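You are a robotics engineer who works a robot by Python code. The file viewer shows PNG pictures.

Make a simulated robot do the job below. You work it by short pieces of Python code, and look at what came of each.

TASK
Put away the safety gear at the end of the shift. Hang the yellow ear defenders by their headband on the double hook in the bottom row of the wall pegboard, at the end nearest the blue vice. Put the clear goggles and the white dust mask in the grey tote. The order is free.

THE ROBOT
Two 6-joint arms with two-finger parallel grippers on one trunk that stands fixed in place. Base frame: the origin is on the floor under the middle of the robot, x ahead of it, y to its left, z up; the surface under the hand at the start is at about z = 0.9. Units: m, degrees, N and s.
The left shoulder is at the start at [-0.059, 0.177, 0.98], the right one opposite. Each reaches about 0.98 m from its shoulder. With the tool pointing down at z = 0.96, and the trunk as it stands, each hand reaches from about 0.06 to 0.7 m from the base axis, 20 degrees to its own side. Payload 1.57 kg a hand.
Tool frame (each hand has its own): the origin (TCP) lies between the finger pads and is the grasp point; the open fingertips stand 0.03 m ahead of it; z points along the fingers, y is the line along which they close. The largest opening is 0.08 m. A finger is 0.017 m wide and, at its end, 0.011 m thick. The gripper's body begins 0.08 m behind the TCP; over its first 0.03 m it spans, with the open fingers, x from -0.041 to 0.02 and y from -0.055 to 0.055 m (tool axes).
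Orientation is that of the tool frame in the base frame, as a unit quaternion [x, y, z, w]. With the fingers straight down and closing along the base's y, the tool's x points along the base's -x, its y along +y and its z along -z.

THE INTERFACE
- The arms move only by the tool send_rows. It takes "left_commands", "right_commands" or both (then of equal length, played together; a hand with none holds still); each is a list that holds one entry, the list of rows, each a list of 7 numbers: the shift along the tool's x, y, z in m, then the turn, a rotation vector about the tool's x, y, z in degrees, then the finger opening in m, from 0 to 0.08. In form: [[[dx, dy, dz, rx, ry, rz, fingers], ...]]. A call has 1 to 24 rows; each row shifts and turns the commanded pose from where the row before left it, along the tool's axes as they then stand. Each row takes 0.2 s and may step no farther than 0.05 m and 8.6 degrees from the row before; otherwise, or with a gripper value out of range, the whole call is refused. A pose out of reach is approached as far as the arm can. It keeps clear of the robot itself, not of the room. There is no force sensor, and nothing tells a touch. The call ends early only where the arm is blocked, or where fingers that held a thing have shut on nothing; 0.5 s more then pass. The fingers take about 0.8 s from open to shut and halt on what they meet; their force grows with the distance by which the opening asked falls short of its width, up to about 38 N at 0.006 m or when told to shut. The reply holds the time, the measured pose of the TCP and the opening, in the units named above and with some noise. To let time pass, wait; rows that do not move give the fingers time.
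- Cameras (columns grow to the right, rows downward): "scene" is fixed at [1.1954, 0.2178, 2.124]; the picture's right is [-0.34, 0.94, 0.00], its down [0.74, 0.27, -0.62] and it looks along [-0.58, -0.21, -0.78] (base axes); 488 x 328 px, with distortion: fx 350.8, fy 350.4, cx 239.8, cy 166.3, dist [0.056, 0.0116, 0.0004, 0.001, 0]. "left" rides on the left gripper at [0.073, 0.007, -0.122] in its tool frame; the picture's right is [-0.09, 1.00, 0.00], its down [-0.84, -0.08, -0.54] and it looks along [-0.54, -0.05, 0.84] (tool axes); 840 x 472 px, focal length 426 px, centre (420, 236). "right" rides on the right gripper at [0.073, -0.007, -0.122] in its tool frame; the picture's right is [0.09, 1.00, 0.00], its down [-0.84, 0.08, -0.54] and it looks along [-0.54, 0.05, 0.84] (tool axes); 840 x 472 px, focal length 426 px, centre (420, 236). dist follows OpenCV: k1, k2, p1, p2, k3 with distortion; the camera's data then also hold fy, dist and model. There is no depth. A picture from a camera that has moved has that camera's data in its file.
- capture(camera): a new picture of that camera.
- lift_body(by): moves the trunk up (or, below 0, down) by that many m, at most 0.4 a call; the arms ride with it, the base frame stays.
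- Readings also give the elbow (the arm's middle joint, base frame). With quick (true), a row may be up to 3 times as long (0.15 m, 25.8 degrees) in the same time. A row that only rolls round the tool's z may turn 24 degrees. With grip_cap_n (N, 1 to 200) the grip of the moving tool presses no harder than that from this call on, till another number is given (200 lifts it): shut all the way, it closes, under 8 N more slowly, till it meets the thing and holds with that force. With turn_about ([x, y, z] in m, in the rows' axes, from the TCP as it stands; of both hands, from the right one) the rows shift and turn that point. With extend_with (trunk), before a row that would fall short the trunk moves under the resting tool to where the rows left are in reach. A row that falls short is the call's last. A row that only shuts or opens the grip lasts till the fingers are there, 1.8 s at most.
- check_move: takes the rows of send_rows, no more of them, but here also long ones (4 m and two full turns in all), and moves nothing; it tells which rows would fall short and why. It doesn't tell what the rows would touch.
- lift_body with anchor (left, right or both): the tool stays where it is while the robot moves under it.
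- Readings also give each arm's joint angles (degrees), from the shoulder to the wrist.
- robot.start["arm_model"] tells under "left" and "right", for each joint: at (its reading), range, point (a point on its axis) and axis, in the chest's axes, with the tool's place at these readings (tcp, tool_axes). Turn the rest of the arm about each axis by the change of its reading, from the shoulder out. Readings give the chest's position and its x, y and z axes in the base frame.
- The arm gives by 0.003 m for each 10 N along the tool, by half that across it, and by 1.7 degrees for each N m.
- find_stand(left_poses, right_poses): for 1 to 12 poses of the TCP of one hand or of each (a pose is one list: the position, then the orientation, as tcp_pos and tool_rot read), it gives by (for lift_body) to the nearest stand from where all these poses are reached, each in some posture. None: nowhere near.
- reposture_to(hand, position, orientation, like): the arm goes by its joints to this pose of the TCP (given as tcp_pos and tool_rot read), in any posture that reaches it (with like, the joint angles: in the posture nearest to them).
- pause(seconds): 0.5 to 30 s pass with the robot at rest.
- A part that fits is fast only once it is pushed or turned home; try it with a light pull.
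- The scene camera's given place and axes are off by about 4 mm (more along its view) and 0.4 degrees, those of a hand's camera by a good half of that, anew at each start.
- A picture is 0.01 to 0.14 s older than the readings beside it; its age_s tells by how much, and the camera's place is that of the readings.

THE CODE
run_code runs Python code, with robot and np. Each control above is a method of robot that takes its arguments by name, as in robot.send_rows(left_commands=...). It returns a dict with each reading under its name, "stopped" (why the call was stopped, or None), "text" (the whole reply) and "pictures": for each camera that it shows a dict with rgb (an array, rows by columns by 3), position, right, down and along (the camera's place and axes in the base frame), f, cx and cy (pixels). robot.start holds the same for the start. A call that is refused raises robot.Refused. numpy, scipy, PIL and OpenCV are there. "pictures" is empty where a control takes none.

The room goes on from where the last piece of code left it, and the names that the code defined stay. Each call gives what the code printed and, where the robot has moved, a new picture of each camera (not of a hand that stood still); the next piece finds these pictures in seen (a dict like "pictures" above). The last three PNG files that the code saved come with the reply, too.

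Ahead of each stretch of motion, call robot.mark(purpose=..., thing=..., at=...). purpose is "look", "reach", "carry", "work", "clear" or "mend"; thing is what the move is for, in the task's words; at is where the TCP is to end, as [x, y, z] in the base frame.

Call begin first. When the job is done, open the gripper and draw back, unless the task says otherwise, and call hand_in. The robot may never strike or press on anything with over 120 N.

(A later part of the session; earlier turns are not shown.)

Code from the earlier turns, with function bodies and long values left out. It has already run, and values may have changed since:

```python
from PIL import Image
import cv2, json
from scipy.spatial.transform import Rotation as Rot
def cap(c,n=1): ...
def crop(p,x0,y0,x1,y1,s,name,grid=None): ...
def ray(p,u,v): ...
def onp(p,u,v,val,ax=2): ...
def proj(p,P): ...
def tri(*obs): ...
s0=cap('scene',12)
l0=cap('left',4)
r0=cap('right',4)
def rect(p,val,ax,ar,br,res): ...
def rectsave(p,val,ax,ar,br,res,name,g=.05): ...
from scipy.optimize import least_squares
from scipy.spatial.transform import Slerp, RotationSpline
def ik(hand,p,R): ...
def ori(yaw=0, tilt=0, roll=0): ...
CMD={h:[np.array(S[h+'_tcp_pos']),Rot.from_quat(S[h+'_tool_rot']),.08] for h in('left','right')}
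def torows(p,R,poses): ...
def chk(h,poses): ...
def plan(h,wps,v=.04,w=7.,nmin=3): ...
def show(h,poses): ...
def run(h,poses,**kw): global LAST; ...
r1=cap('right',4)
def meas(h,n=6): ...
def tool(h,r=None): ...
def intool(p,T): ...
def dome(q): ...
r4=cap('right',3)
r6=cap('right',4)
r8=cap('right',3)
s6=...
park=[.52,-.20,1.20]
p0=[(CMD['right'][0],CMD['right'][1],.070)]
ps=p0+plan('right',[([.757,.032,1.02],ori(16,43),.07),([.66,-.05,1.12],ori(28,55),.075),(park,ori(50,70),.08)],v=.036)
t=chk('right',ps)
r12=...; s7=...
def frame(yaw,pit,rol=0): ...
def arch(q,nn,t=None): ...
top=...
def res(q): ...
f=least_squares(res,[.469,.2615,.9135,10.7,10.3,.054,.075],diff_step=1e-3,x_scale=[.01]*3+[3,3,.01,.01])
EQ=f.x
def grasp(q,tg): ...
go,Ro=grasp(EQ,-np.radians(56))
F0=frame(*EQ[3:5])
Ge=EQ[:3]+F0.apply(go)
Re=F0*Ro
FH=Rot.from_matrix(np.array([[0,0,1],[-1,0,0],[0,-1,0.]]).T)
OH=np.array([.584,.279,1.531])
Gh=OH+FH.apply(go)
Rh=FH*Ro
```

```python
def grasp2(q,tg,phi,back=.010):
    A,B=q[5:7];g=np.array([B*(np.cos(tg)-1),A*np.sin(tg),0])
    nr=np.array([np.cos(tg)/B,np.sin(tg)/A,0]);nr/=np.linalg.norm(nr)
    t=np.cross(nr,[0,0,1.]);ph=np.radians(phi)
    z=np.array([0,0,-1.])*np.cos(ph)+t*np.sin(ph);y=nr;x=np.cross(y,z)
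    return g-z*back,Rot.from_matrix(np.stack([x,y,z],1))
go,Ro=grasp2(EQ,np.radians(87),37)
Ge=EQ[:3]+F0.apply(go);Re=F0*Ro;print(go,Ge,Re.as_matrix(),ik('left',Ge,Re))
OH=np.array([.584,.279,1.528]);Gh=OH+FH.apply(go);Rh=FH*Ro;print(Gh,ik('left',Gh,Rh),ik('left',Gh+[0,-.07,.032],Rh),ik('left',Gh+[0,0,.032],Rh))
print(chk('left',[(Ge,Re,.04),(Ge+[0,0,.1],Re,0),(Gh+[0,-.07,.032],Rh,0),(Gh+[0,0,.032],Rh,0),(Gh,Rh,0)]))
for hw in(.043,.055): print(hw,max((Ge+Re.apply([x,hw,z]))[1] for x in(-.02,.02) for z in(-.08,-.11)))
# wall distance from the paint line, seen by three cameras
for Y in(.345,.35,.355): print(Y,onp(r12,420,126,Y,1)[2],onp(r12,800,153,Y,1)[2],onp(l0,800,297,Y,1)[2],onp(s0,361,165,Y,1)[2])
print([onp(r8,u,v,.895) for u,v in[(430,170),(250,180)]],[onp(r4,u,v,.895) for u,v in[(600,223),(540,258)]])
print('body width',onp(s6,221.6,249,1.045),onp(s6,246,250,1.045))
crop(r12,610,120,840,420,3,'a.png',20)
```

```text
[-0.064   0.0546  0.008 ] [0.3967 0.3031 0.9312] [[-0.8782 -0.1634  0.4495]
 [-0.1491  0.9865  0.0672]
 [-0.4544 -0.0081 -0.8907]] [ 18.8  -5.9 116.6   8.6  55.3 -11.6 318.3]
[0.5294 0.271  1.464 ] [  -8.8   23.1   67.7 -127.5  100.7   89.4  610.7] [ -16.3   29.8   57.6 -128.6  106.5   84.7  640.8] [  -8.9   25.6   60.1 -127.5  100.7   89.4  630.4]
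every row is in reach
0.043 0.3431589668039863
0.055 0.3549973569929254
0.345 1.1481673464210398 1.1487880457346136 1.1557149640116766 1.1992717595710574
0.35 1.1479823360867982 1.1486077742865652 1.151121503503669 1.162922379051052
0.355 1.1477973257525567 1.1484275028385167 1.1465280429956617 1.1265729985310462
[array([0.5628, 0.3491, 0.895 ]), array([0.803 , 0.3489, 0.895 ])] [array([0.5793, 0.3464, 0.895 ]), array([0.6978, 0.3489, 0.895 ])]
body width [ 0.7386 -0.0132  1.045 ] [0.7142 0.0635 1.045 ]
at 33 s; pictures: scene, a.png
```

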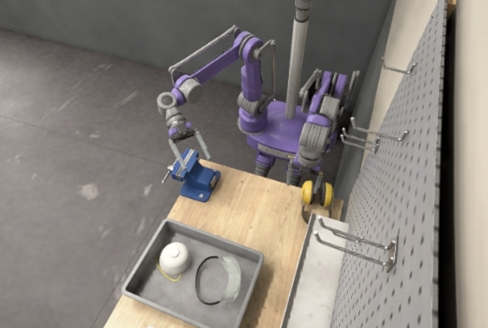

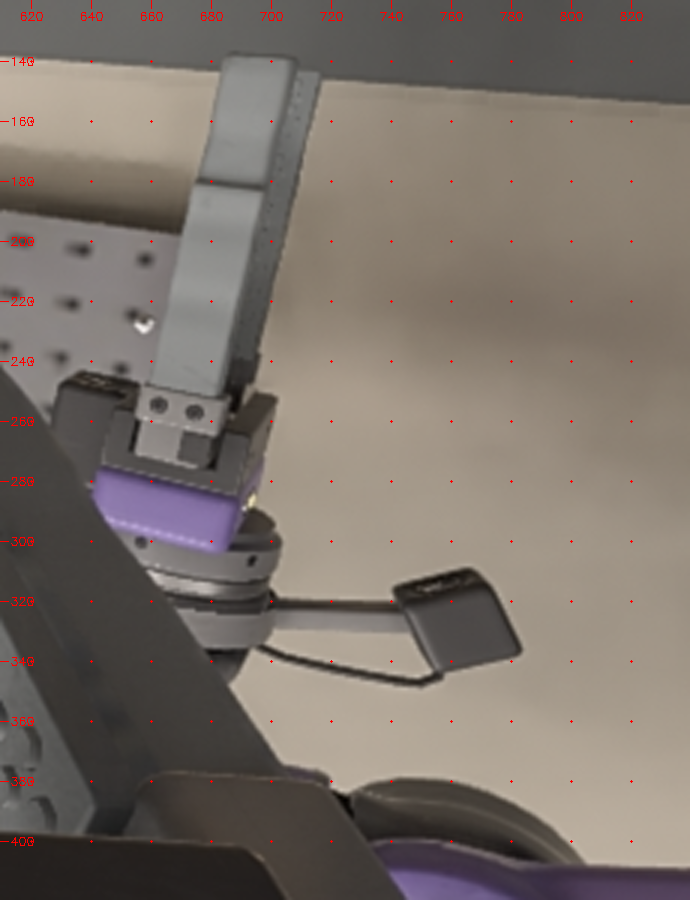

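```python
go,Ro=grasp2(EQ,np.radians(90),37);go[0]+=.003
Ge=EQ[:3]+F0.apply(go);Re=F0*Ro;ze=Re.apply([0,0,1])
pre=Ge-ze*.065
ps=plan('left',[(Ge-ze*.125+[.012,-.018,0],Re,.04),(pre,Re,.034)],v=.035)
show('left',ps);t=chk('left',ps);print(t)
if t.startswith('every'):
    robot.mark(purpose='reach',thing='yellow ear defenders',at=[float(x) for x in Ge])
    r=run('left',ps)
    l1=cap('left',4);s8=cap('scene',8);crop(s8,260,60,400,240,5,'b.png',20)
    def overlay(p,curves,x0,y0,x1,y1,s,name):
        a=cv2.resize(p['rgb'][y0:y1,x0:x1],None,fx=s,fy=s,interpolation=cv2.INTER_CUBIC).copy()
        for P,c in curves:
            for u,v in np.atleast_2d(proj(p,P)): cv2.circle(a,(int((u-x0+.5)*s),int((v-y0+.5)*s)),2,c,-1)
        Image.fromarray(a).save(name)
    tt=np.linspace(-1.75,1.75,30)
    overlay(l1,[(arch(EQ,.017,tt),(255,0,0)),(arch(EQ,-.017,tt),(0,120,255)),(Ge+ze*.01,(0,255,0))],200,0,600,300,3,'a.png')
```

```text
[0.468  0.1831 1.1764] 0.078 [  0.7  11.7  61.   -0.1  78.6   0.6 600. ]
[0.4365 0.1968 1.1612] 0.072 [  2.3   0.6  67.6  -0.5  72.7   1.7 550.8]
[0.4077 0.2117 1.1424] 0.066 [  4.4  -8.6  72.7  -0.6  67.    2.3 501.1]
[0.3852 0.2262 1.1219] 0.06 [  6.7 -15.5  77.   -0.3  62.1   2.2 456.8]
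[0.3689 0.2403 1.1   ] 0.054 [  9.3 -20.3  81.1   0.6  58.4   1.1 418.3]
[0.3583 0.2541 1.0768] 0.048 [ 12.  -23.1  85.4   2.   55.9  -0.8 386. ]
[0.3534 0.2676 1.0527] 0.042 [ 14.6 -23.7  90.1   3.7  54.7  -3.4 361.1]
[0.3546 0.2807 1.0272] 0.038 [ 16.9 -22.   95.5   5.3  54.8  -6.1 343.5]
[0.3625 0.2919 1.0011] 0.035 [ 18.3 -18.5 101.3   6.3  54.9  -7.8 331.9]
[0.3676 0.2967 0.9891] 0.034 [ 18.7 -16.6 104.    6.6  55.   -8.4 328.2]
every row is in reach
t 35.7 stopped None pos [0.3695, 0.2976, 0.988] err [ 0.0019  0.0009 -0.0011] rot err [ 0.24 -0.16 -0.17] w 0.0352 [18.8, -16.2, 0.0, 104.3, 6.8, 54.8, -8.7]
at 36 s; pictures: scene, left, b.png, a.png
```

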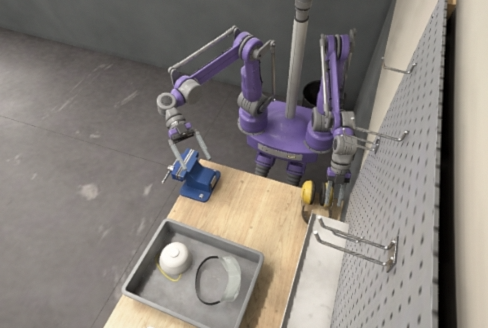

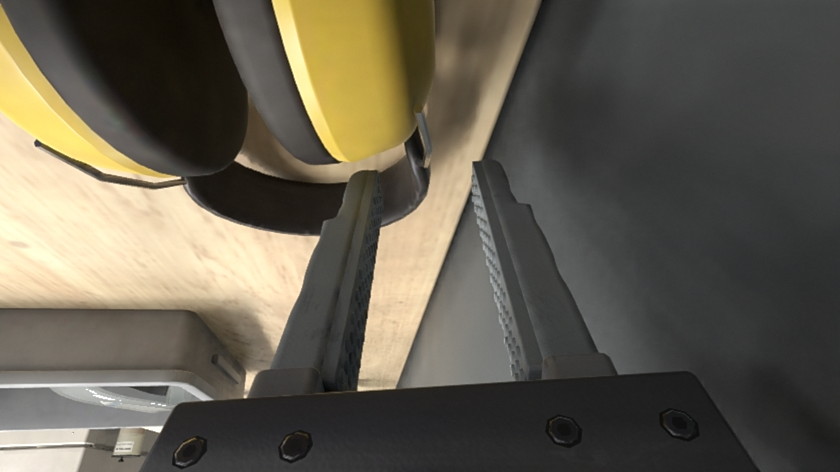

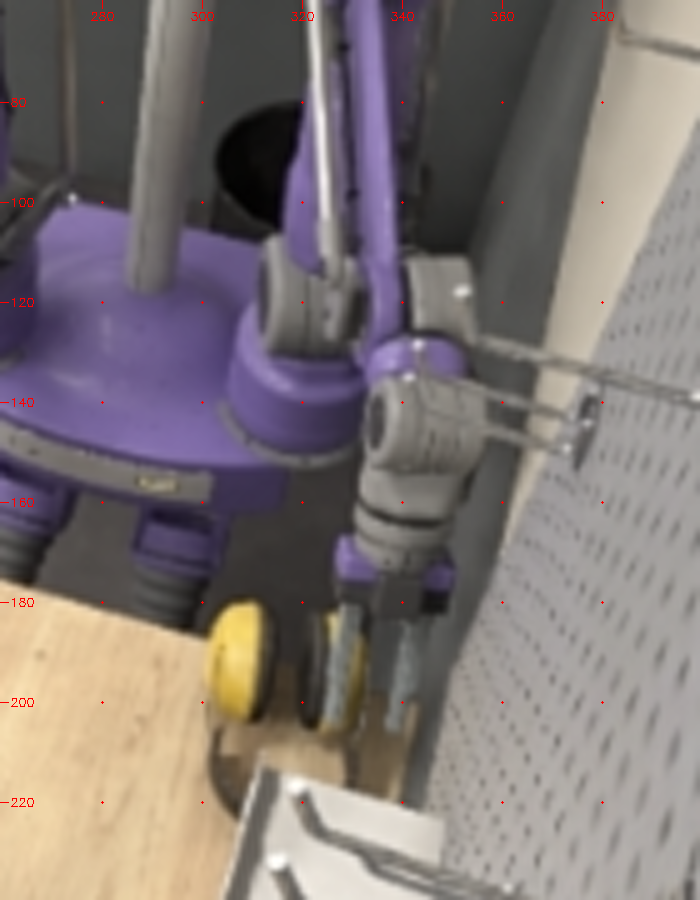

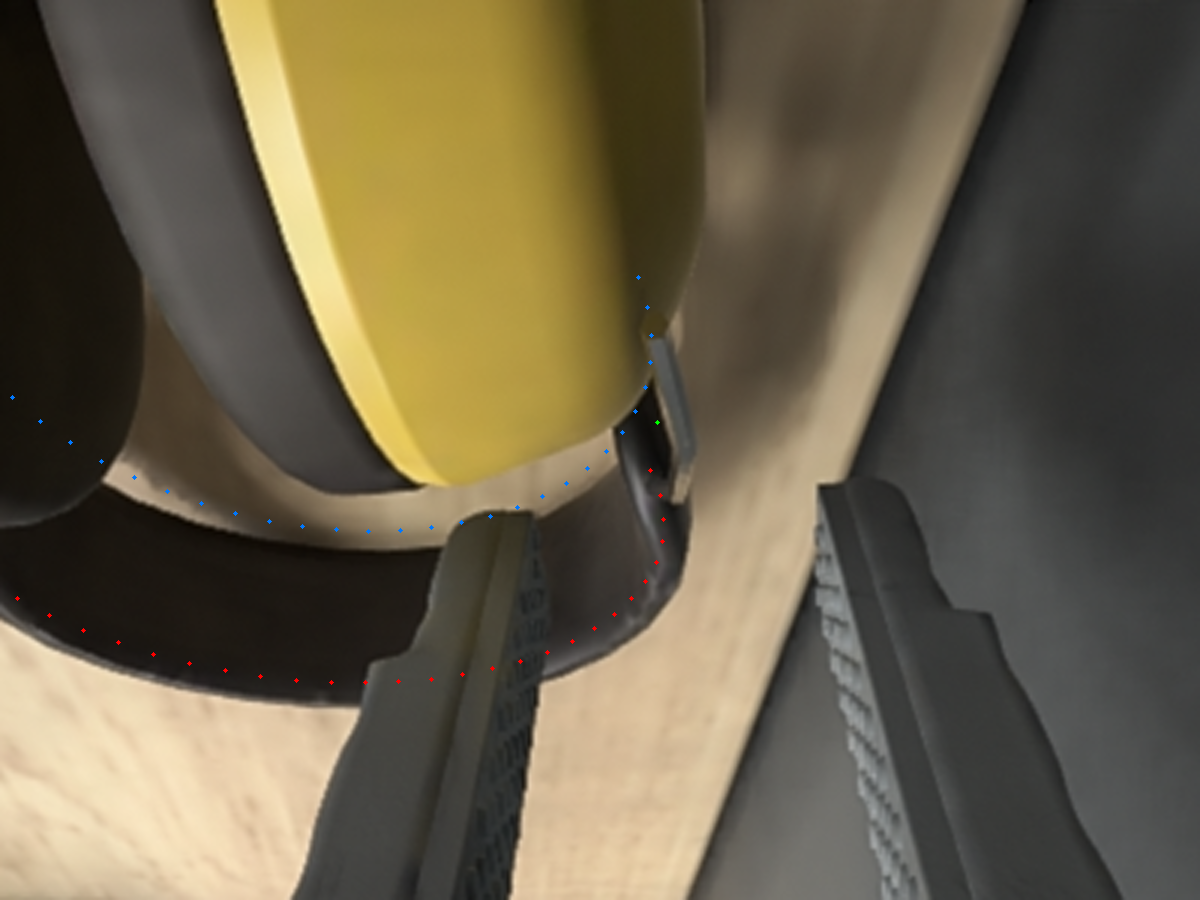

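```python
ps=plan('left',[(Ge+[0,-.0005,.0005],Re,.030)],v=.025)+[(Ge+[0,-.0005,.0005],Re,0)]
r=run('left',ps,grip_cap_n=200)
T2=tool('left');l2=cap('left',4);s9=cap('scene',8);crop(s9,260,100,400,240,6,'b.png',20)
overlay(l2,[(arch(EQ,.017,tt),(255,0,0)),(arch(EQ,-.017,tt),(0,120,255))],60,60,560,360,2,'a.png')
```

```text
t 37.3 stopped None pos [0.3986, 0.3035, 0.931] err [ 0.0021  0.0011 -0.0007] rot err [ 0.24 -0.16 -0.17] w 0.0102 [17.7, -5.8, 0.0, 116.7, 6.0, 54.7, -7.3]
at 37 s; pictures: scene, left, b.png, a.png
```

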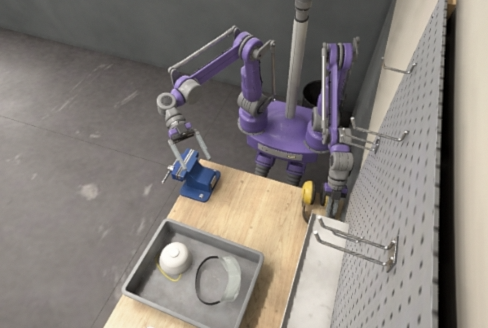

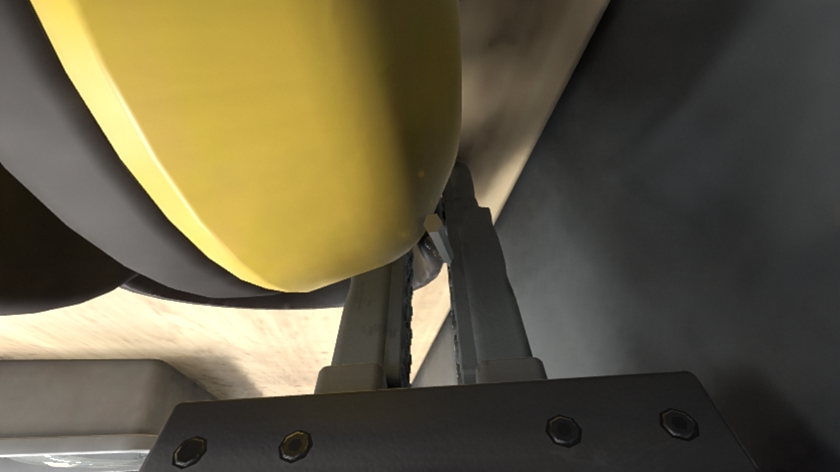

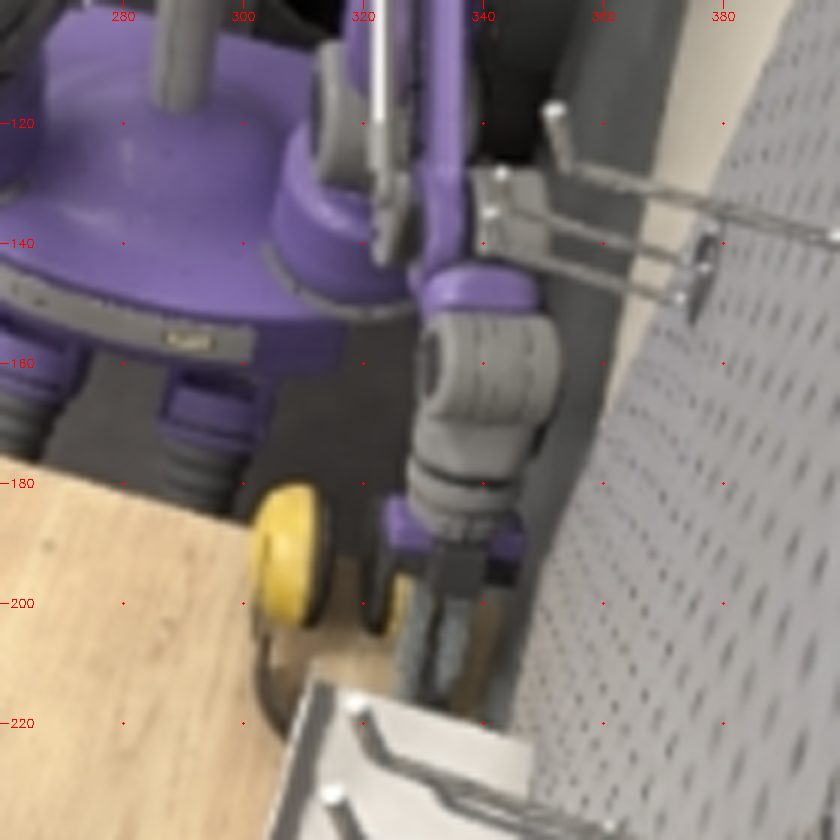

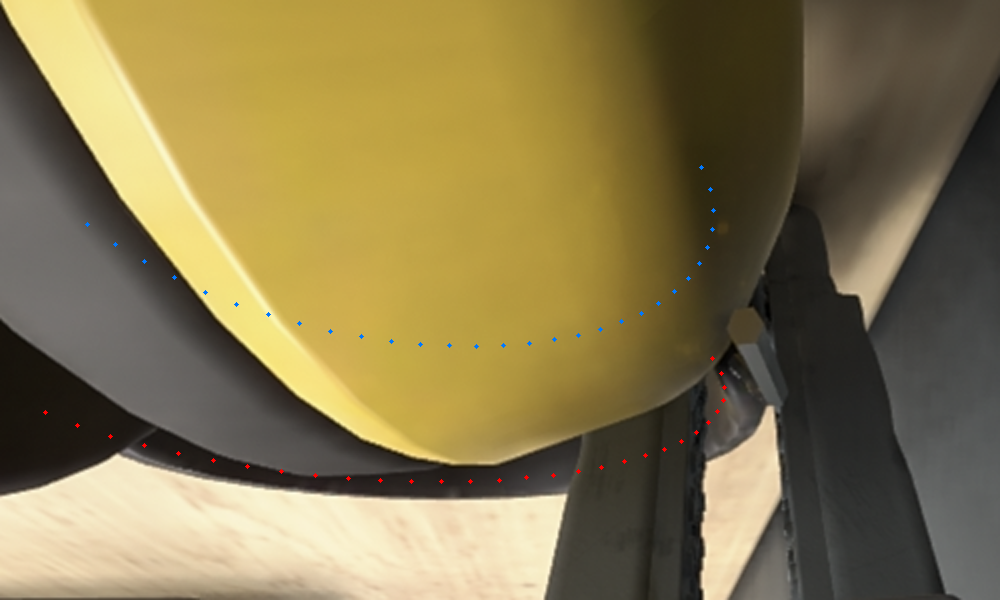

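```python
Gh=OH+FH.apply(go);Rh=FH*Ro
sl=Slerp([0,1],Rot.concatenate([Re,Rh]))
G0=CMD['left'][0]
ps=plan('left',[(G0+[.002,-.012,.045],Re,0),(G0+[.02,-.06,.135],sl(.14),0)],v=.028,w=5)
show('left',ps);t=chk('left',ps);print(t)
if t.startswith('every'):
    robot.mark(purpose='carry',thing='yellow ear defenders',at=[float(x) for x in Gh])
    r=run('left',ps)
    T3=tool('left');l3=cap('left',4);s10=cap('scene',8);crop(s10,260,100,400,240,6,'b.png',20)
```

```text
[0.3966 0.3005 0.9408] 0.0 [ 17.4  -7.3 114.5   5.7  54.8  -6.8 322. ]
[0.3975 0.2954 0.9607] 0.0 [ 16.7  -9.4 110.3   5.2  54.8  -5.9 332.7]
[0.3989 0.2885 0.982 ] 0.0 [ 15.7 -11.3 105.8   4.4  54.6  -4.6 344.9]
[0.4013 0.2801 1.0026] 0.0 [ 13.6 -13.3 101.9   1.7  53.4  -1.1 354.5]
[0.4048 0.2703 1.0228] 0.0 [ 10.4 -15.2  98.6  -3.7  51.4   5.3 361.3]
[0.4093 0.2591 1.0423] 0.0 [  6.  -16.9  95.9 -12.2  49.5  14.9 366.2]
[0.4142 0.2478 1.0594] 0.0 [  1.1 -17.7  94.2 -22.3  48.9  25.8 369.8]
[0.4165 0.2424 1.0667] 0.0 [ -1.3 -17.9  93.8 -27.2  49.2  31.  371.4]
every row is in reach
t 39.3 stopped None pos [0.4174, 0.2423, 1.0664] err [ 0.0009 -0.0001 -0.0003] rot err [ 0.15 -0.25  0.09] w 0.0103 [-1.3, -17.8, 0.0, 94.0, -27.6, 49.0, 31.3]
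at 39 s; pictures: scene, left, b.png
```

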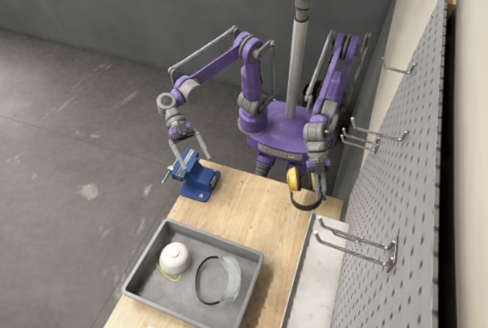

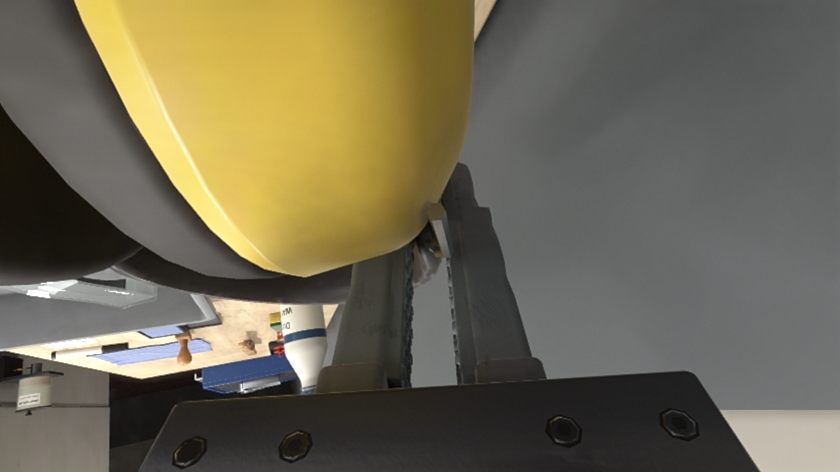

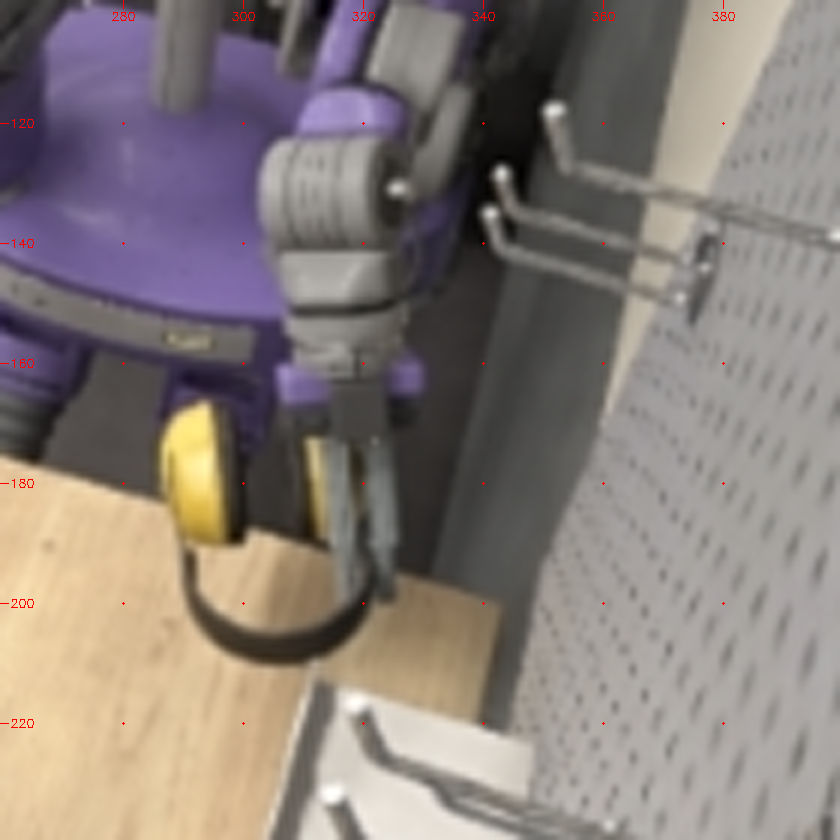

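```python
box=np.array([[a,s,n] for a in(-.19,-.08) for s in(-.07,.07) for n in(-.04,.04)]+[[0,s,n] for s in(-.05,.05) for n in(-.02,.02)])
def objpts(p,R,P): return (R*Ro.inv()).apply(P-go)+p
ps=plan('left',[([.465,.19,1.28],sl(.68),0),(Gh+[0,-.08,.022],Rh,0)],v=.036,w=7.3)
for p,R,w in ps:
    Q=objpts(p,R,box);print(p,Q.max(0),ik('left',p,R))
t=chk('left',ps);print(t)
if t.startswith('every') and max(objpts(p,R,box)[:,0].max() for p,R,w in ps)<.665:
    robot.mark(purpose='carry',thing='yellow ear defenders',at=[float(x) for x in Gh])
    r=run('left',ps)
    T4=tool('left');l4=cap('left',6);s11=cap('scene',12);r13=cap('right',6)
    crop(s11,270,90,400,200,8,'b.png',10);crop(r13,460,230,760,420,4,'c.png',20)
```

```text
[0.4175 0.2385 1.0741] [0.5169 0.2637 1.107 ] [ -3.7 -18.2  93.6 -33.1  49.9  37.  370.8]
[0.4204 0.2301 1.0919] [0.5259 0.2605 1.1232] [ -9.1 -18.1  93.5 -45.3  53.2  49.  371.8]
[0.4244 0.2213 1.1131] [0.5359 0.2567 1.1422] [-14.4 -16.8  93.7 -56.7  58.7  59.4 376.6]
[0.4292 0.2132 1.1358] [0.5457 0.2527 1.1699] [-18.7 -14.7  94.1 -65.9  64.9  66.9 384.7]
[0.4347 0.206  1.16  ] [0.5552 0.2487 1.1995] [-22.  -12.1  94.4 -73.5  71.2  72.  395.9]
[0.4408 0.1999 1.1854] [0.5641 0.2449 1.23  ] [-24.2  -9.1  94.4 -80.3  77.   75.6 409.6]
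[0.4475 0.1952 1.2119] [0.5725 0.2415 1.2611] [-25.6  -5.9  94.  -86.4  82.1  78.  425.4]
[0.4545 0.1918 1.2395] [0.5802 0.2386 1.2927] [-26.1  -2.7  93.1 -92.2  86.7  79.8 442.8]
[0.4619 0.1902 1.2679] [0.5872 0.2366 1.3246] [-25.9   0.4  91.8 -97.8  90.6  81.1 461.6]
[0.4697 0.19   1.2974] [0.5937 0.2352 1.3569] [ -25.1    3.6   89.8 -103.3   94.    82.1  482. ]
[0.4788 0.19   1.3291] [0.6006 0.2337 1.3908] [ -24.     6.9   87.  -108.5   97.1   83.   505.7]
[0.4892 0.1901 1.3629] [0.6125 0.2353 1.4261] [ -22.7   10.7   83.2 -113.5   99.9   83.8  532.6]
[0.5006 0.1902 1.3985] [0.6256 0.2366 1.4627] [ -21.1   15.    78.2 -118.4  102.6   84.6  562.6]
[0.5129 0.1905 1.4357] [0.6383 0.2377 1.5002] [ -19.4   20.4   71.7 -123.1  105.3   85.4  595.2]
[0.5244 0.1908 1.4702] [0.6493 0.2386 1.5346] [ -17.8   27.    63.7 -127.2  107.7   86.   626.6]
[0.5296 0.191  1.4858] [0.654 0.239 1.55 ] [ -17.1   31.2   58.7 -128.9  108.8   86.3  641.2]
every row is in reach
t 43.1 stopped None pos [0.5286, 0.1896, 1.4849] err [-0.001  -0.0014 -0.0009] rot err [-0.17  0.11 -0.33] w 0.0103 [-17.2, 31.2, 0.0, 58.8, -128.8, 108.6, 86.4]
at 43 s; pictures: scene, left, b.png, c.png
```

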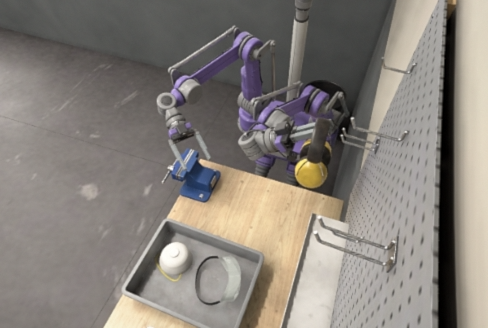

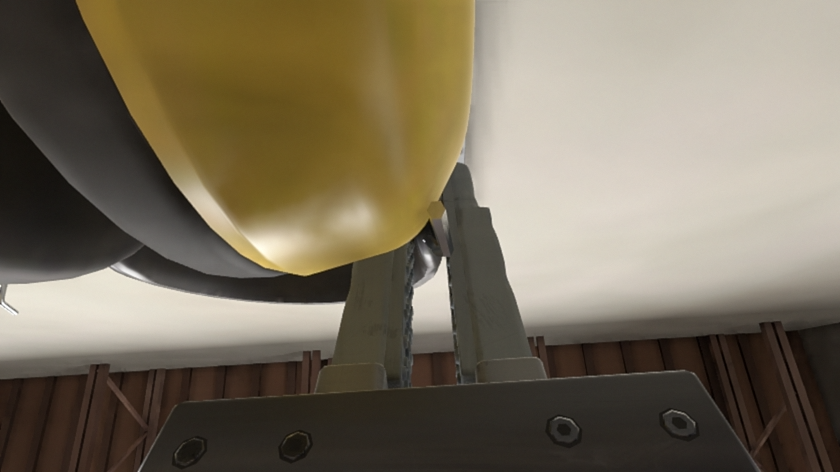

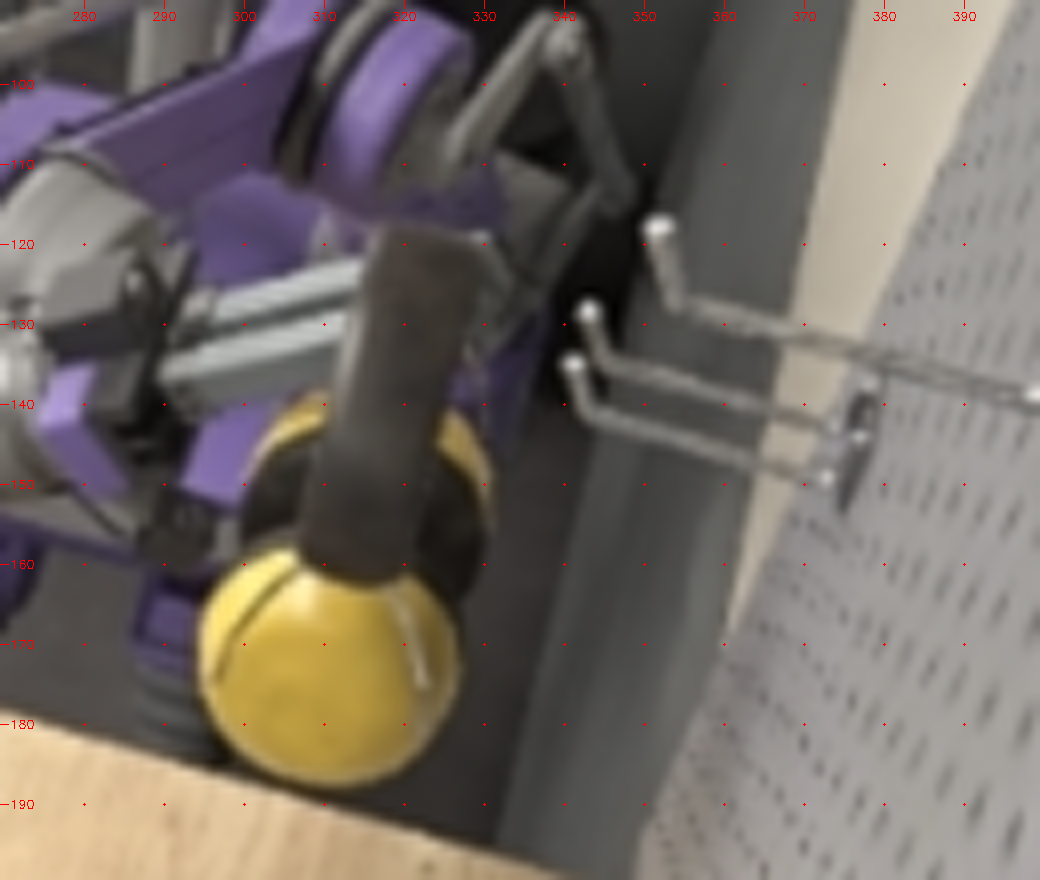

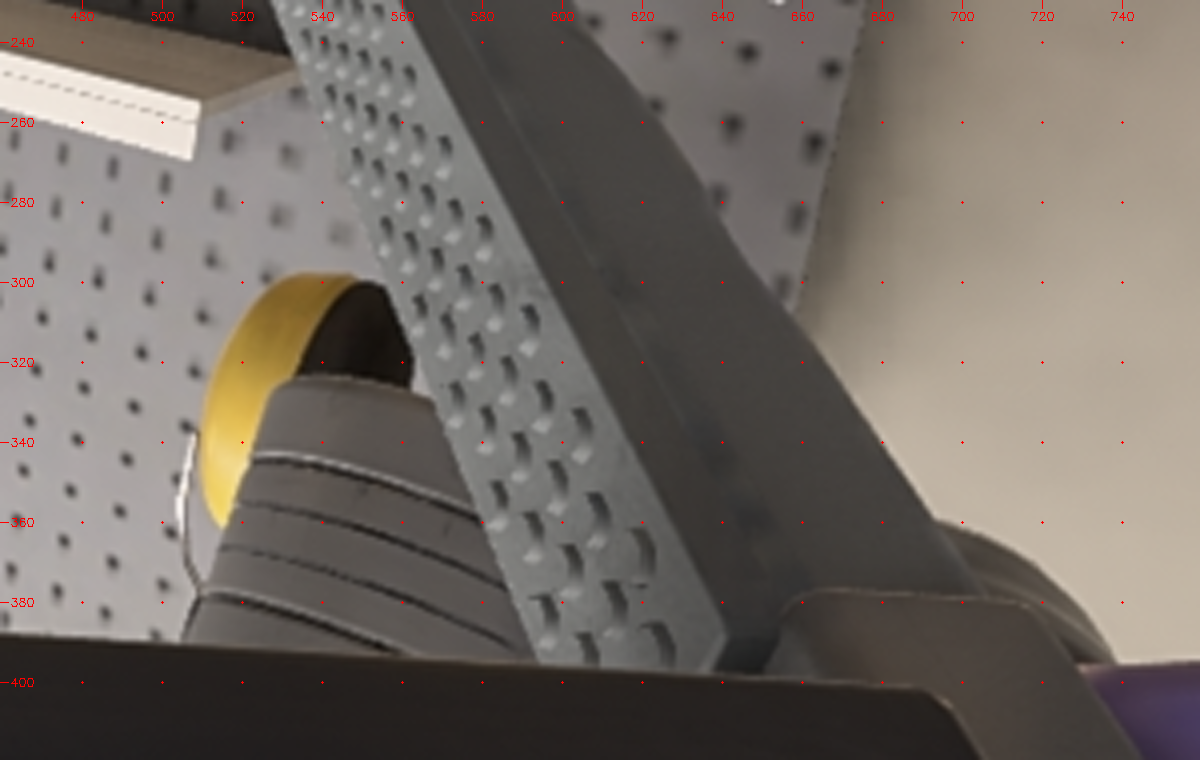

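```python
toO=lambda P:F0.inv().apply(np.array(P)-EQ[:3])
wu=toO([.3538,.1817,.9699]);wl=toO([.3407,.1846,.9016]);print(wu,wl,toO([.4114,.1976,.9384]),toO([.3917,.3014,.9392]))
print('wire tip now',tri((s11,296.5,174.5),(r13,508.5,337.5)),'nominal',objpts(*T4,wu))
gc=go+Ro.apply([0,0,.01])+F0.inv().apply(T2[0]-Ge)*[1,0,1];gw=T4[0]+T4[1].apply([0,0,.01])
def pose(q): 
    R=Rot.from_rotvec(q[3:])*FH;return gw+q[:3]-R.apply(gc),R
def res(q):
    O,R=pose(q);w=lambda P:R.apply(P)+O
    e=list(proj(s11,w(wu))-[296.5,174.5])+list(proj(s11,w(wl))-[322.7,175.5])+list((proj(r13,w(wu))-[508.5,337.5])*.5)
    for nn,pts in((.018,[(313.5,130),(309.3,146),(307,156)]),(-.018,[(329,124),(325.5,138),(322,155)])):
        C=proj(s11,w(toO(arch(EQ,nn))))
        e+=[np.linalg.norm(C-uv,axis=1).min() for uv in pts]
    return e+list(q[:3]*500)
f=least_squares(res,np.zeros(6)+1e-3,diff_step=.05,x_scale=[.003]*3+[.03]*3);print(f.x[:3],np.degrees(f.x[3:]),np.round(f.fun,1))
O4,R4=pose(f.x);print('crown',O4)
w=lambda P:R4.apply(P)+O4
for X,tip,bend in((.5728,(343.1,128.3),(345.5,135)),(.5950,(341.2,135),(343,141.2))): print(onp(s11,*tip,X,0),onp(s11,*bend,X,0))
overlay(s11,[(w(toO(arch(EQ,.018,tt))),(255,0,0)),(w(toO(arch(EQ,-.018,tt))),(0,120,255)),(w(np.array([wu,wl])),(0,255,0))],270,90,400,200,8,'a.png')
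print('cup y range',onp(s11,294.3,170,w([-.125,-.035,0])[0],0),onp(s11,327,172,w([-.125,-.035,0])[0],0),onp(s11,331.3,153,w([-.125,.035,0])[0],0))
```

```text
[-0.1369 -0.0553  0.0345] [-0.1371 -0.0497 -0.0349] [-0.0727 -0.0517  0.0138] [-0.0705  0.0539  0.015 ]
wire tip now (array([0.6389, 0.1677, 1.4085]), [0.0015, 0.0015]) nominal [0.6379 0.1623 1.4121]
[-0.0017 -0.0033  0.0012] [0.819  1.1581 2.5885] [-0.6 -0.4  0.9  3.3  1.   1.   1.1  0.7  0.6  0.8  1.5  0.8 -0.8 -1.7
  0.6]
crown [0.5824 0.1961 1.547 ]
[0.5728 0.2441 1.5406] [0.5728 0.254  1.5217]
[0.595  0.2438 1.54  ] [0.595  0.2519 1.5223]
cup y range [0.6148 0.1578 1.3961] [0.6148 0.2383 1.4235] [0.5449 0.2364 1.4194]
at 43 s; pictures: a.png
```

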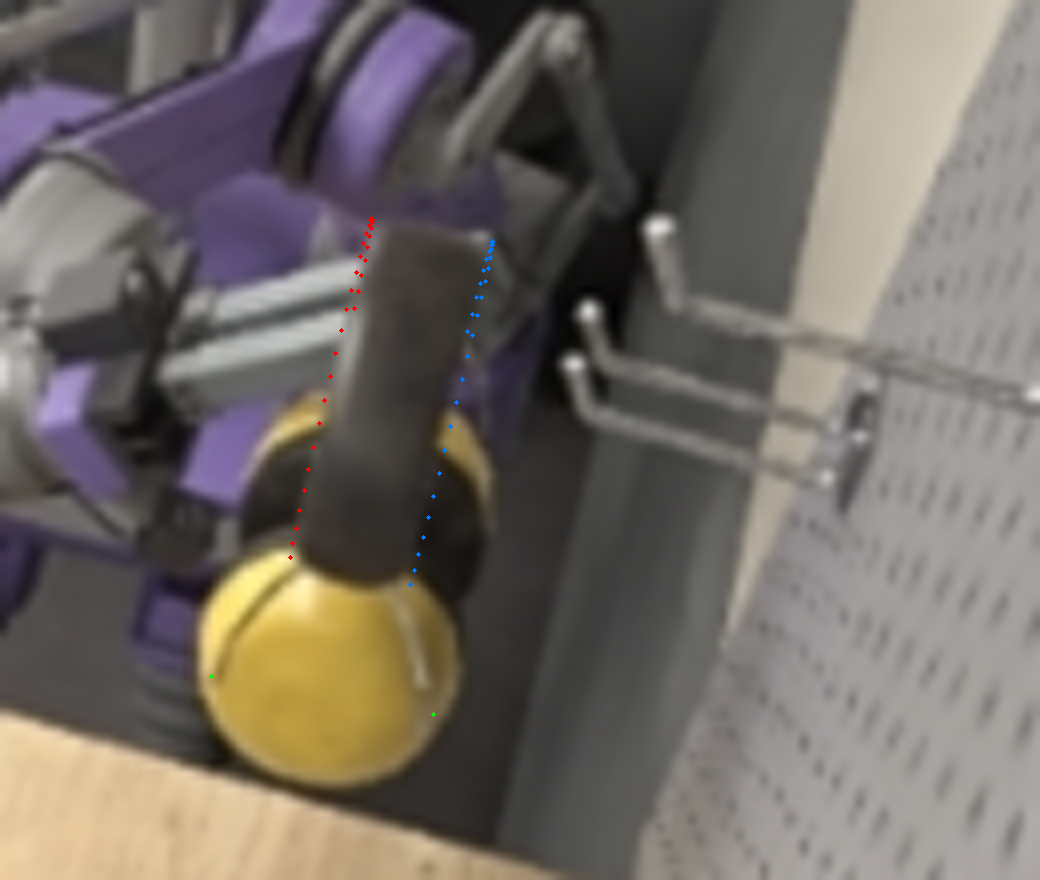

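```python
dR=Rot.from_rotvec([-.8,-1.0,-2.0],degrees=True);Rf=dR*CMD['left'][1]
off=dR.apply(T4[0]-O4)+(CMD['left'][0]-T4[0])
tc=lambda P:np.array(P)+off
Gf=tc([.584,.278,1.529])
ps=plan('left',[(tc([.584,.215,1.564]),Rf,0),(tc([.584,.270,1.564]),Rf,0),(tc([.584,.278,1.547]),Rf,0),(Gf,Rf,0)],v=.015)
show('left',ps);t=chk('left',ps);print(t)
if t.startswith('every'):
    robot.mark(purpose='carry',thing='yellow ear defenders',at=[float(x) for x in Gf])
    r=run('left',ps)
    T5=tool('left');l5=cap('left',4);s12=cap('scene',12);r14=cap('right',6)
    crop(s12,290,95,410,205,8,'b.png',10);crop(r14,460,230,760,420,4,'c.png',20)
```

```text
[0.5303 0.1949 1.4905] 0.0 [ -16.8   31.6   57.3 -128.6  108.2   87.1  643.6]
[0.5317 0.2043 1.4997] 0.0 [ -16.    32.4   54.5 -128.   107.1   88.9  647.8]
[0.5321 0.2162 1.502 ] 0.0 [ -14.8   31.7   54.4 -127.6  106.    90.   647.2]
[0.5321 0.2311 1.502 ] 0.0 [ -13.3   30.5   55.3 -127.4  104.8   91.   644.8]
[0.5321 0.2467 1.502 ] 0.0 [ -11.6   29.4   56.  -127.1  103.5   92.   642.5]
[0.5321 0.2601 1.502 ] 0.0 [ -10.2   28.6   56.4 -126.9  102.4   92.9  640.8]
[0.5321 0.269  1.4996] 0.0 [  -9.3   27.9   57.4 -126.8  101.6   93.5  638.3]
[0.5321 0.2739 1.4847] 0.0 [  -8.7   25.9   61.6 -126.7  101.1   93.8  628.4]
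[0.5321 0.2739 1.4726] 0.0 [  -8.7   24.9   64.6 -126.7  101.1   93.8  621. ]
[0.5321 0.2739 1.467 ] 0.0 [  -8.7   24.5   65.9 -126.7  101.1   93.8  617.6]
every row is in reach
t 45.4 stopped None pos [0.5308, 0.2731, 1.4704] err [-0.0013 -0.0008  0.0034] rot err [ 0.23 -0.52 -0.13] w 0.0103 [-8.6, 24.8, 0.0, 65.4, -126.9, 101.2, 94.3]
at 45 s; pictures: scene, left, b.png, c.png
```

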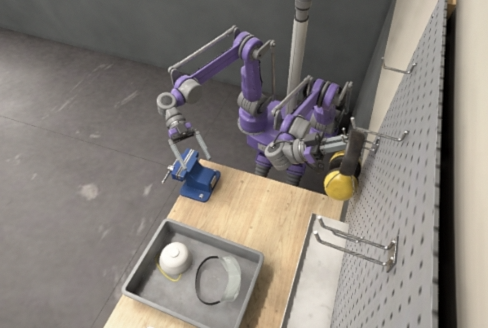

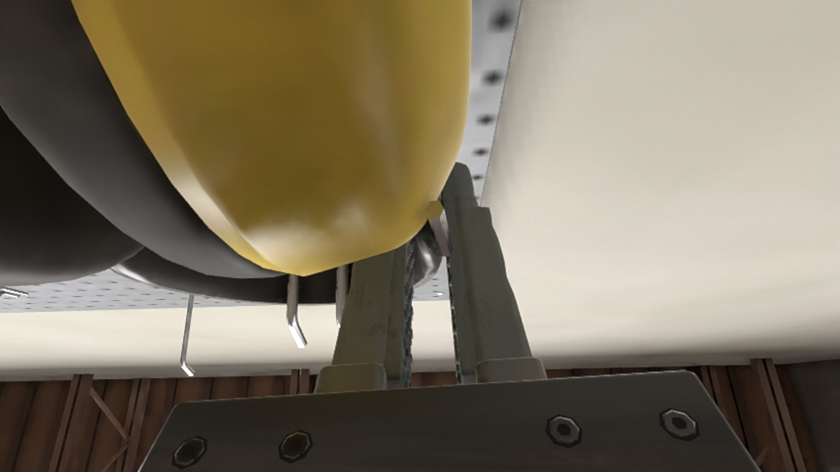

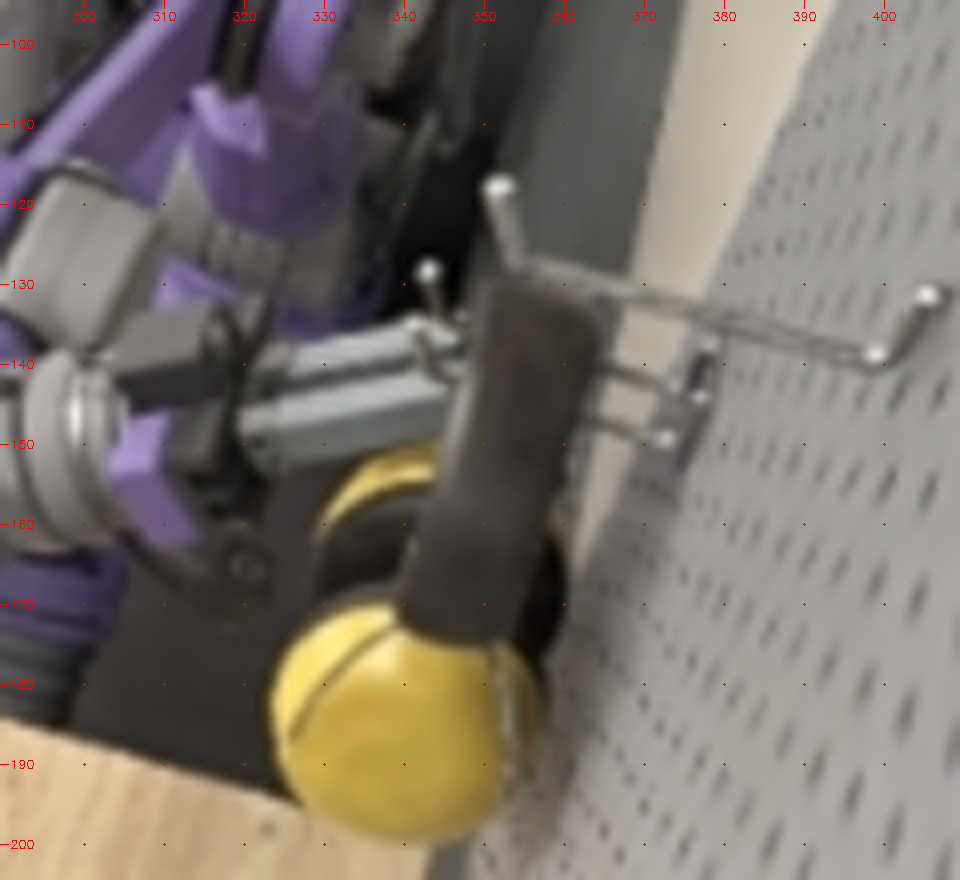

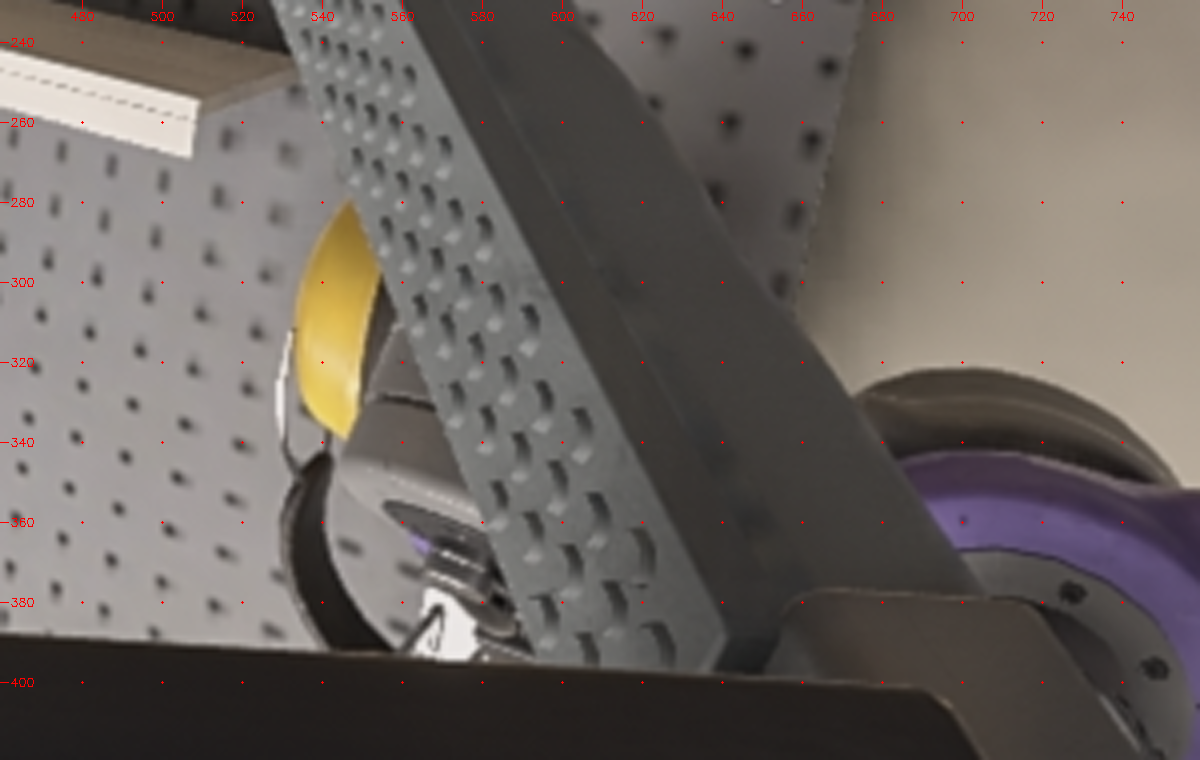

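```python
zf=Rf.apply([0,0,1]);end=Gf-zf*.14+[-.012,0,.005]
robot.mark(purpose='clear',thing='yellow ear defenders',at=[float(x) for x in end])
p0=[(Gf,Rf,.032)];CMD['left'][2]=.032
ps=p0+plan('left',[(Gf-zf*.08,Rf,.032),(end,Rf,.08)],v=.024)
t=chk('left',ps);print(t)
if t.startswith('every'):
    r=run('left',ps)
    s13=cap('scene',12);crop(s13,290,95,410,205,8,'b.png',10);crop(s13,110,130,350,328,5,'a.png',20)
```

```text
every row is in reach
t 47.9 stopped None pos [0.5147, 0.1601, 1.3903] err [-0.0029 -0.0009  0.001 ] rot err [ 0.17 -0.02 -0.39] w 0.0798 [-20.4, 24.5, 0.0, 80.9, -128.9, 110.0, 86.5]
at 48 s; pictures: scene, left, b.png, a.png
```

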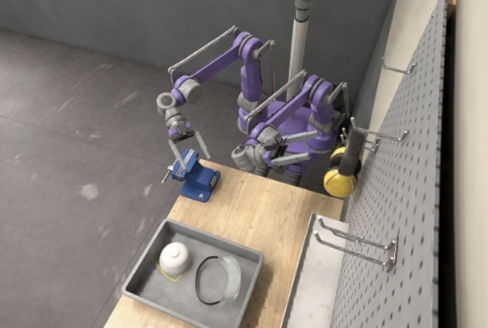

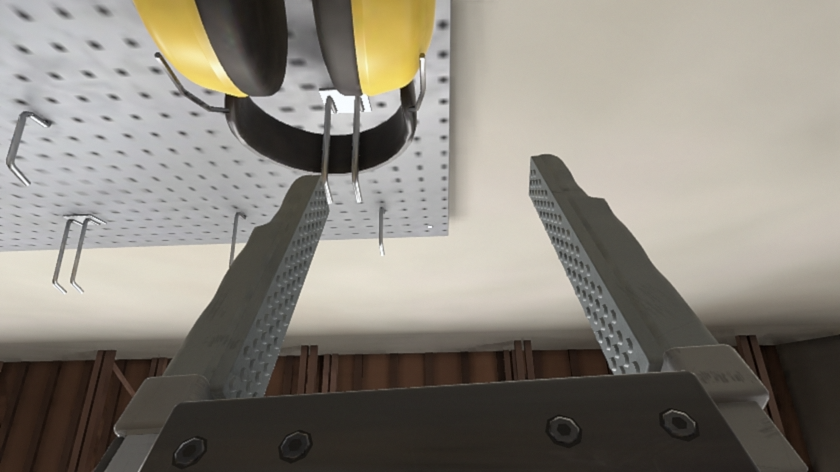

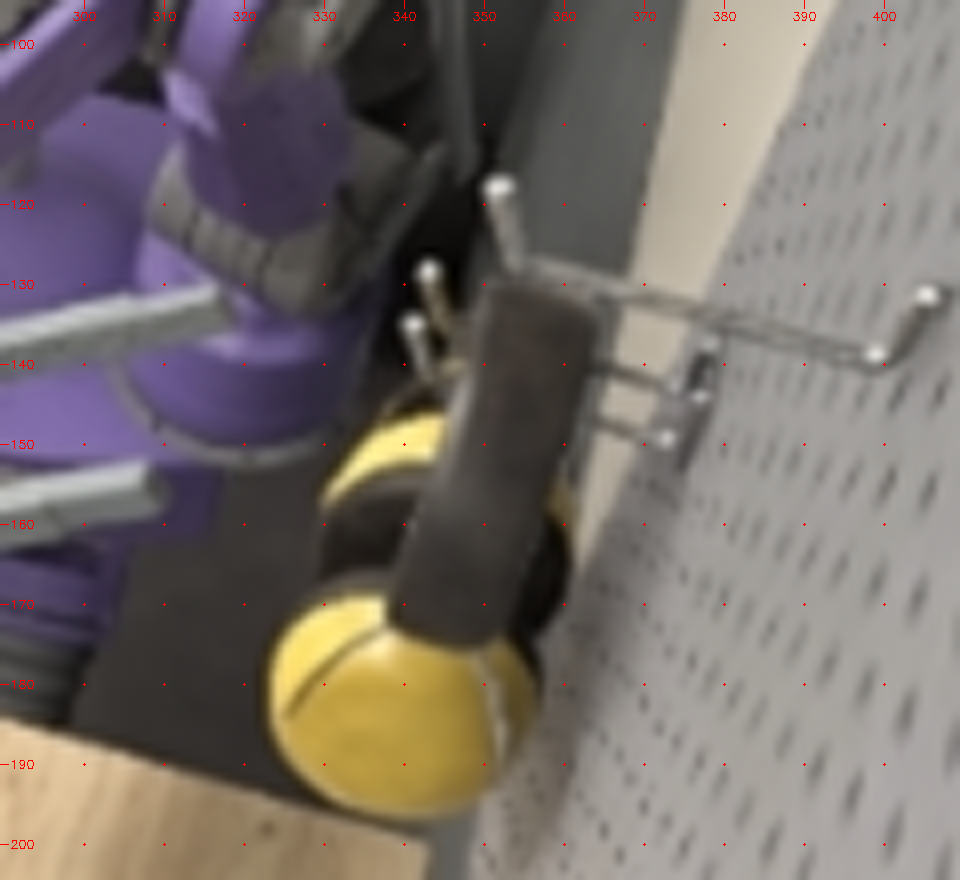

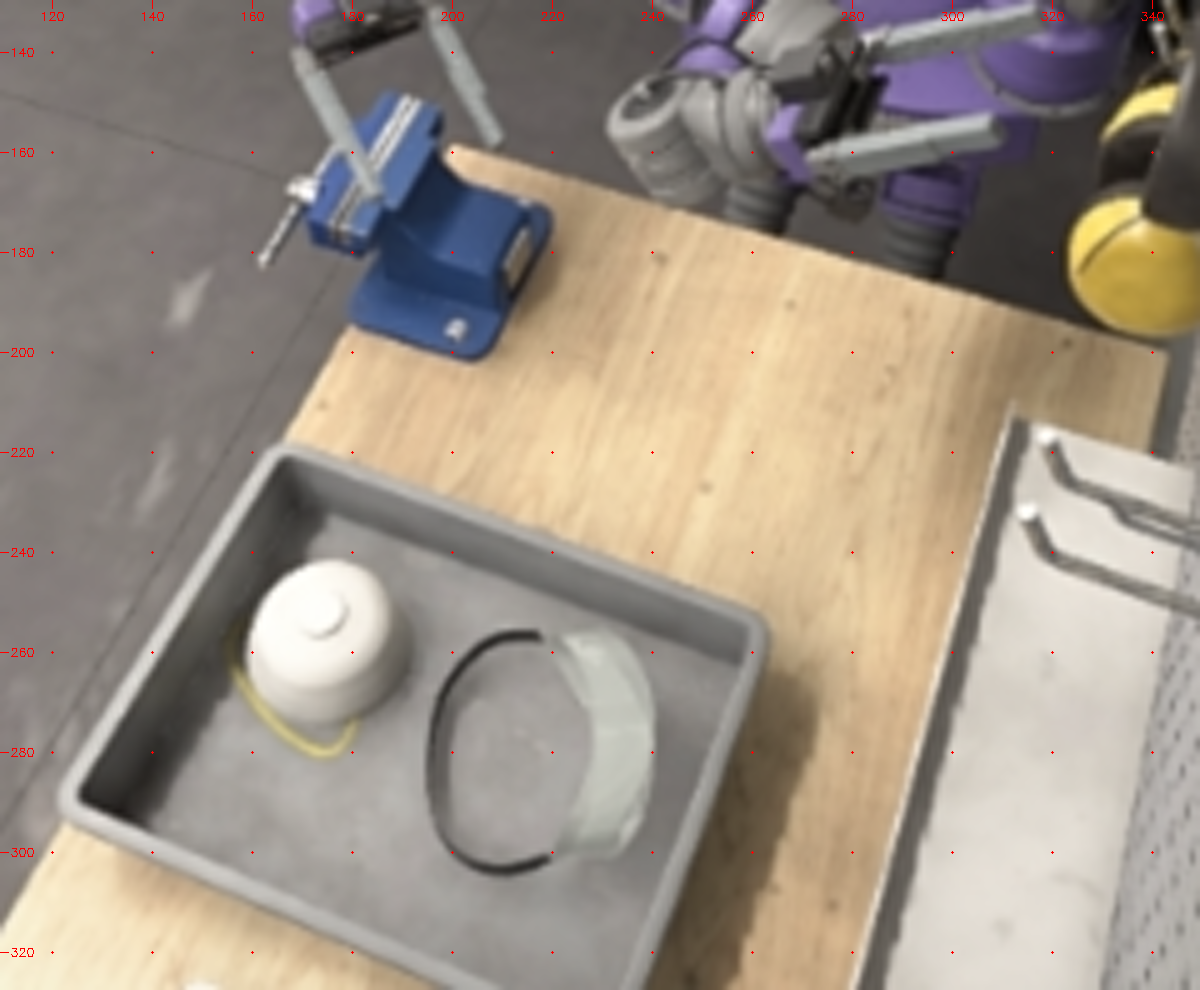

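```python
def yc(p):
    a=p['rgb'].astype(int);m=(a[...,0]-a[...,2]>80)&(a[...,1]>120);m[200:]=0
    return np.argwhere(m).mean(0).round(1),int(m.sum())
print(yc(seen['left']))
robot.pause(seconds=2);print(yc(cap('left')))
robot.pause(seconds=.5);l6=cap('left');print(yc(l6))
crop(l6,100,0,500,260,2,'a.png')
```

```text
(array([ 40.3, 304.3]), 10489)
(array([ 40.6, 304.3]), 10598)
(array([ 40.7, 303.9]), 10709)
at 50 s; pictures: scene, a.png
```

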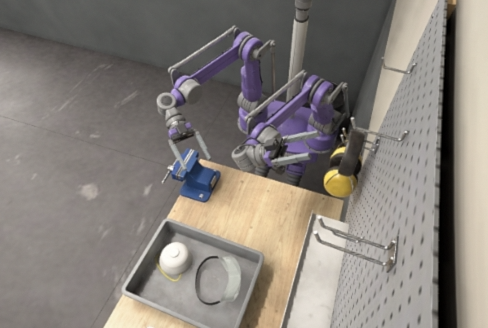

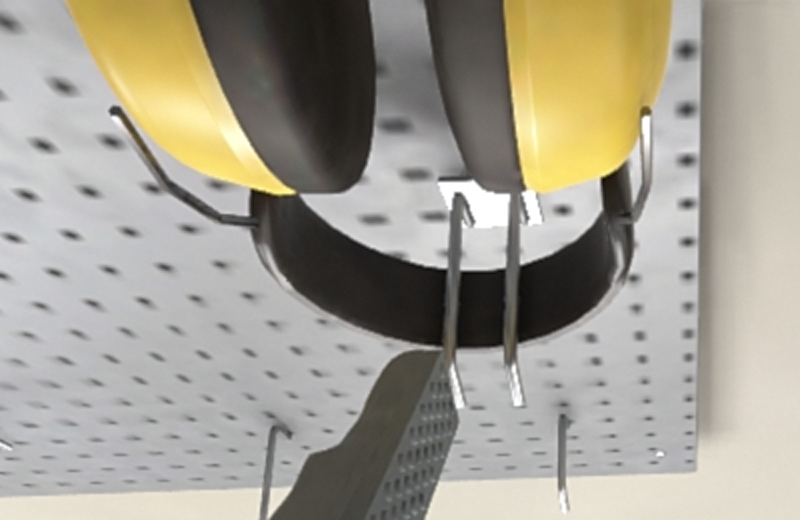

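Request:
hand_in()

```text
Handed in.
```

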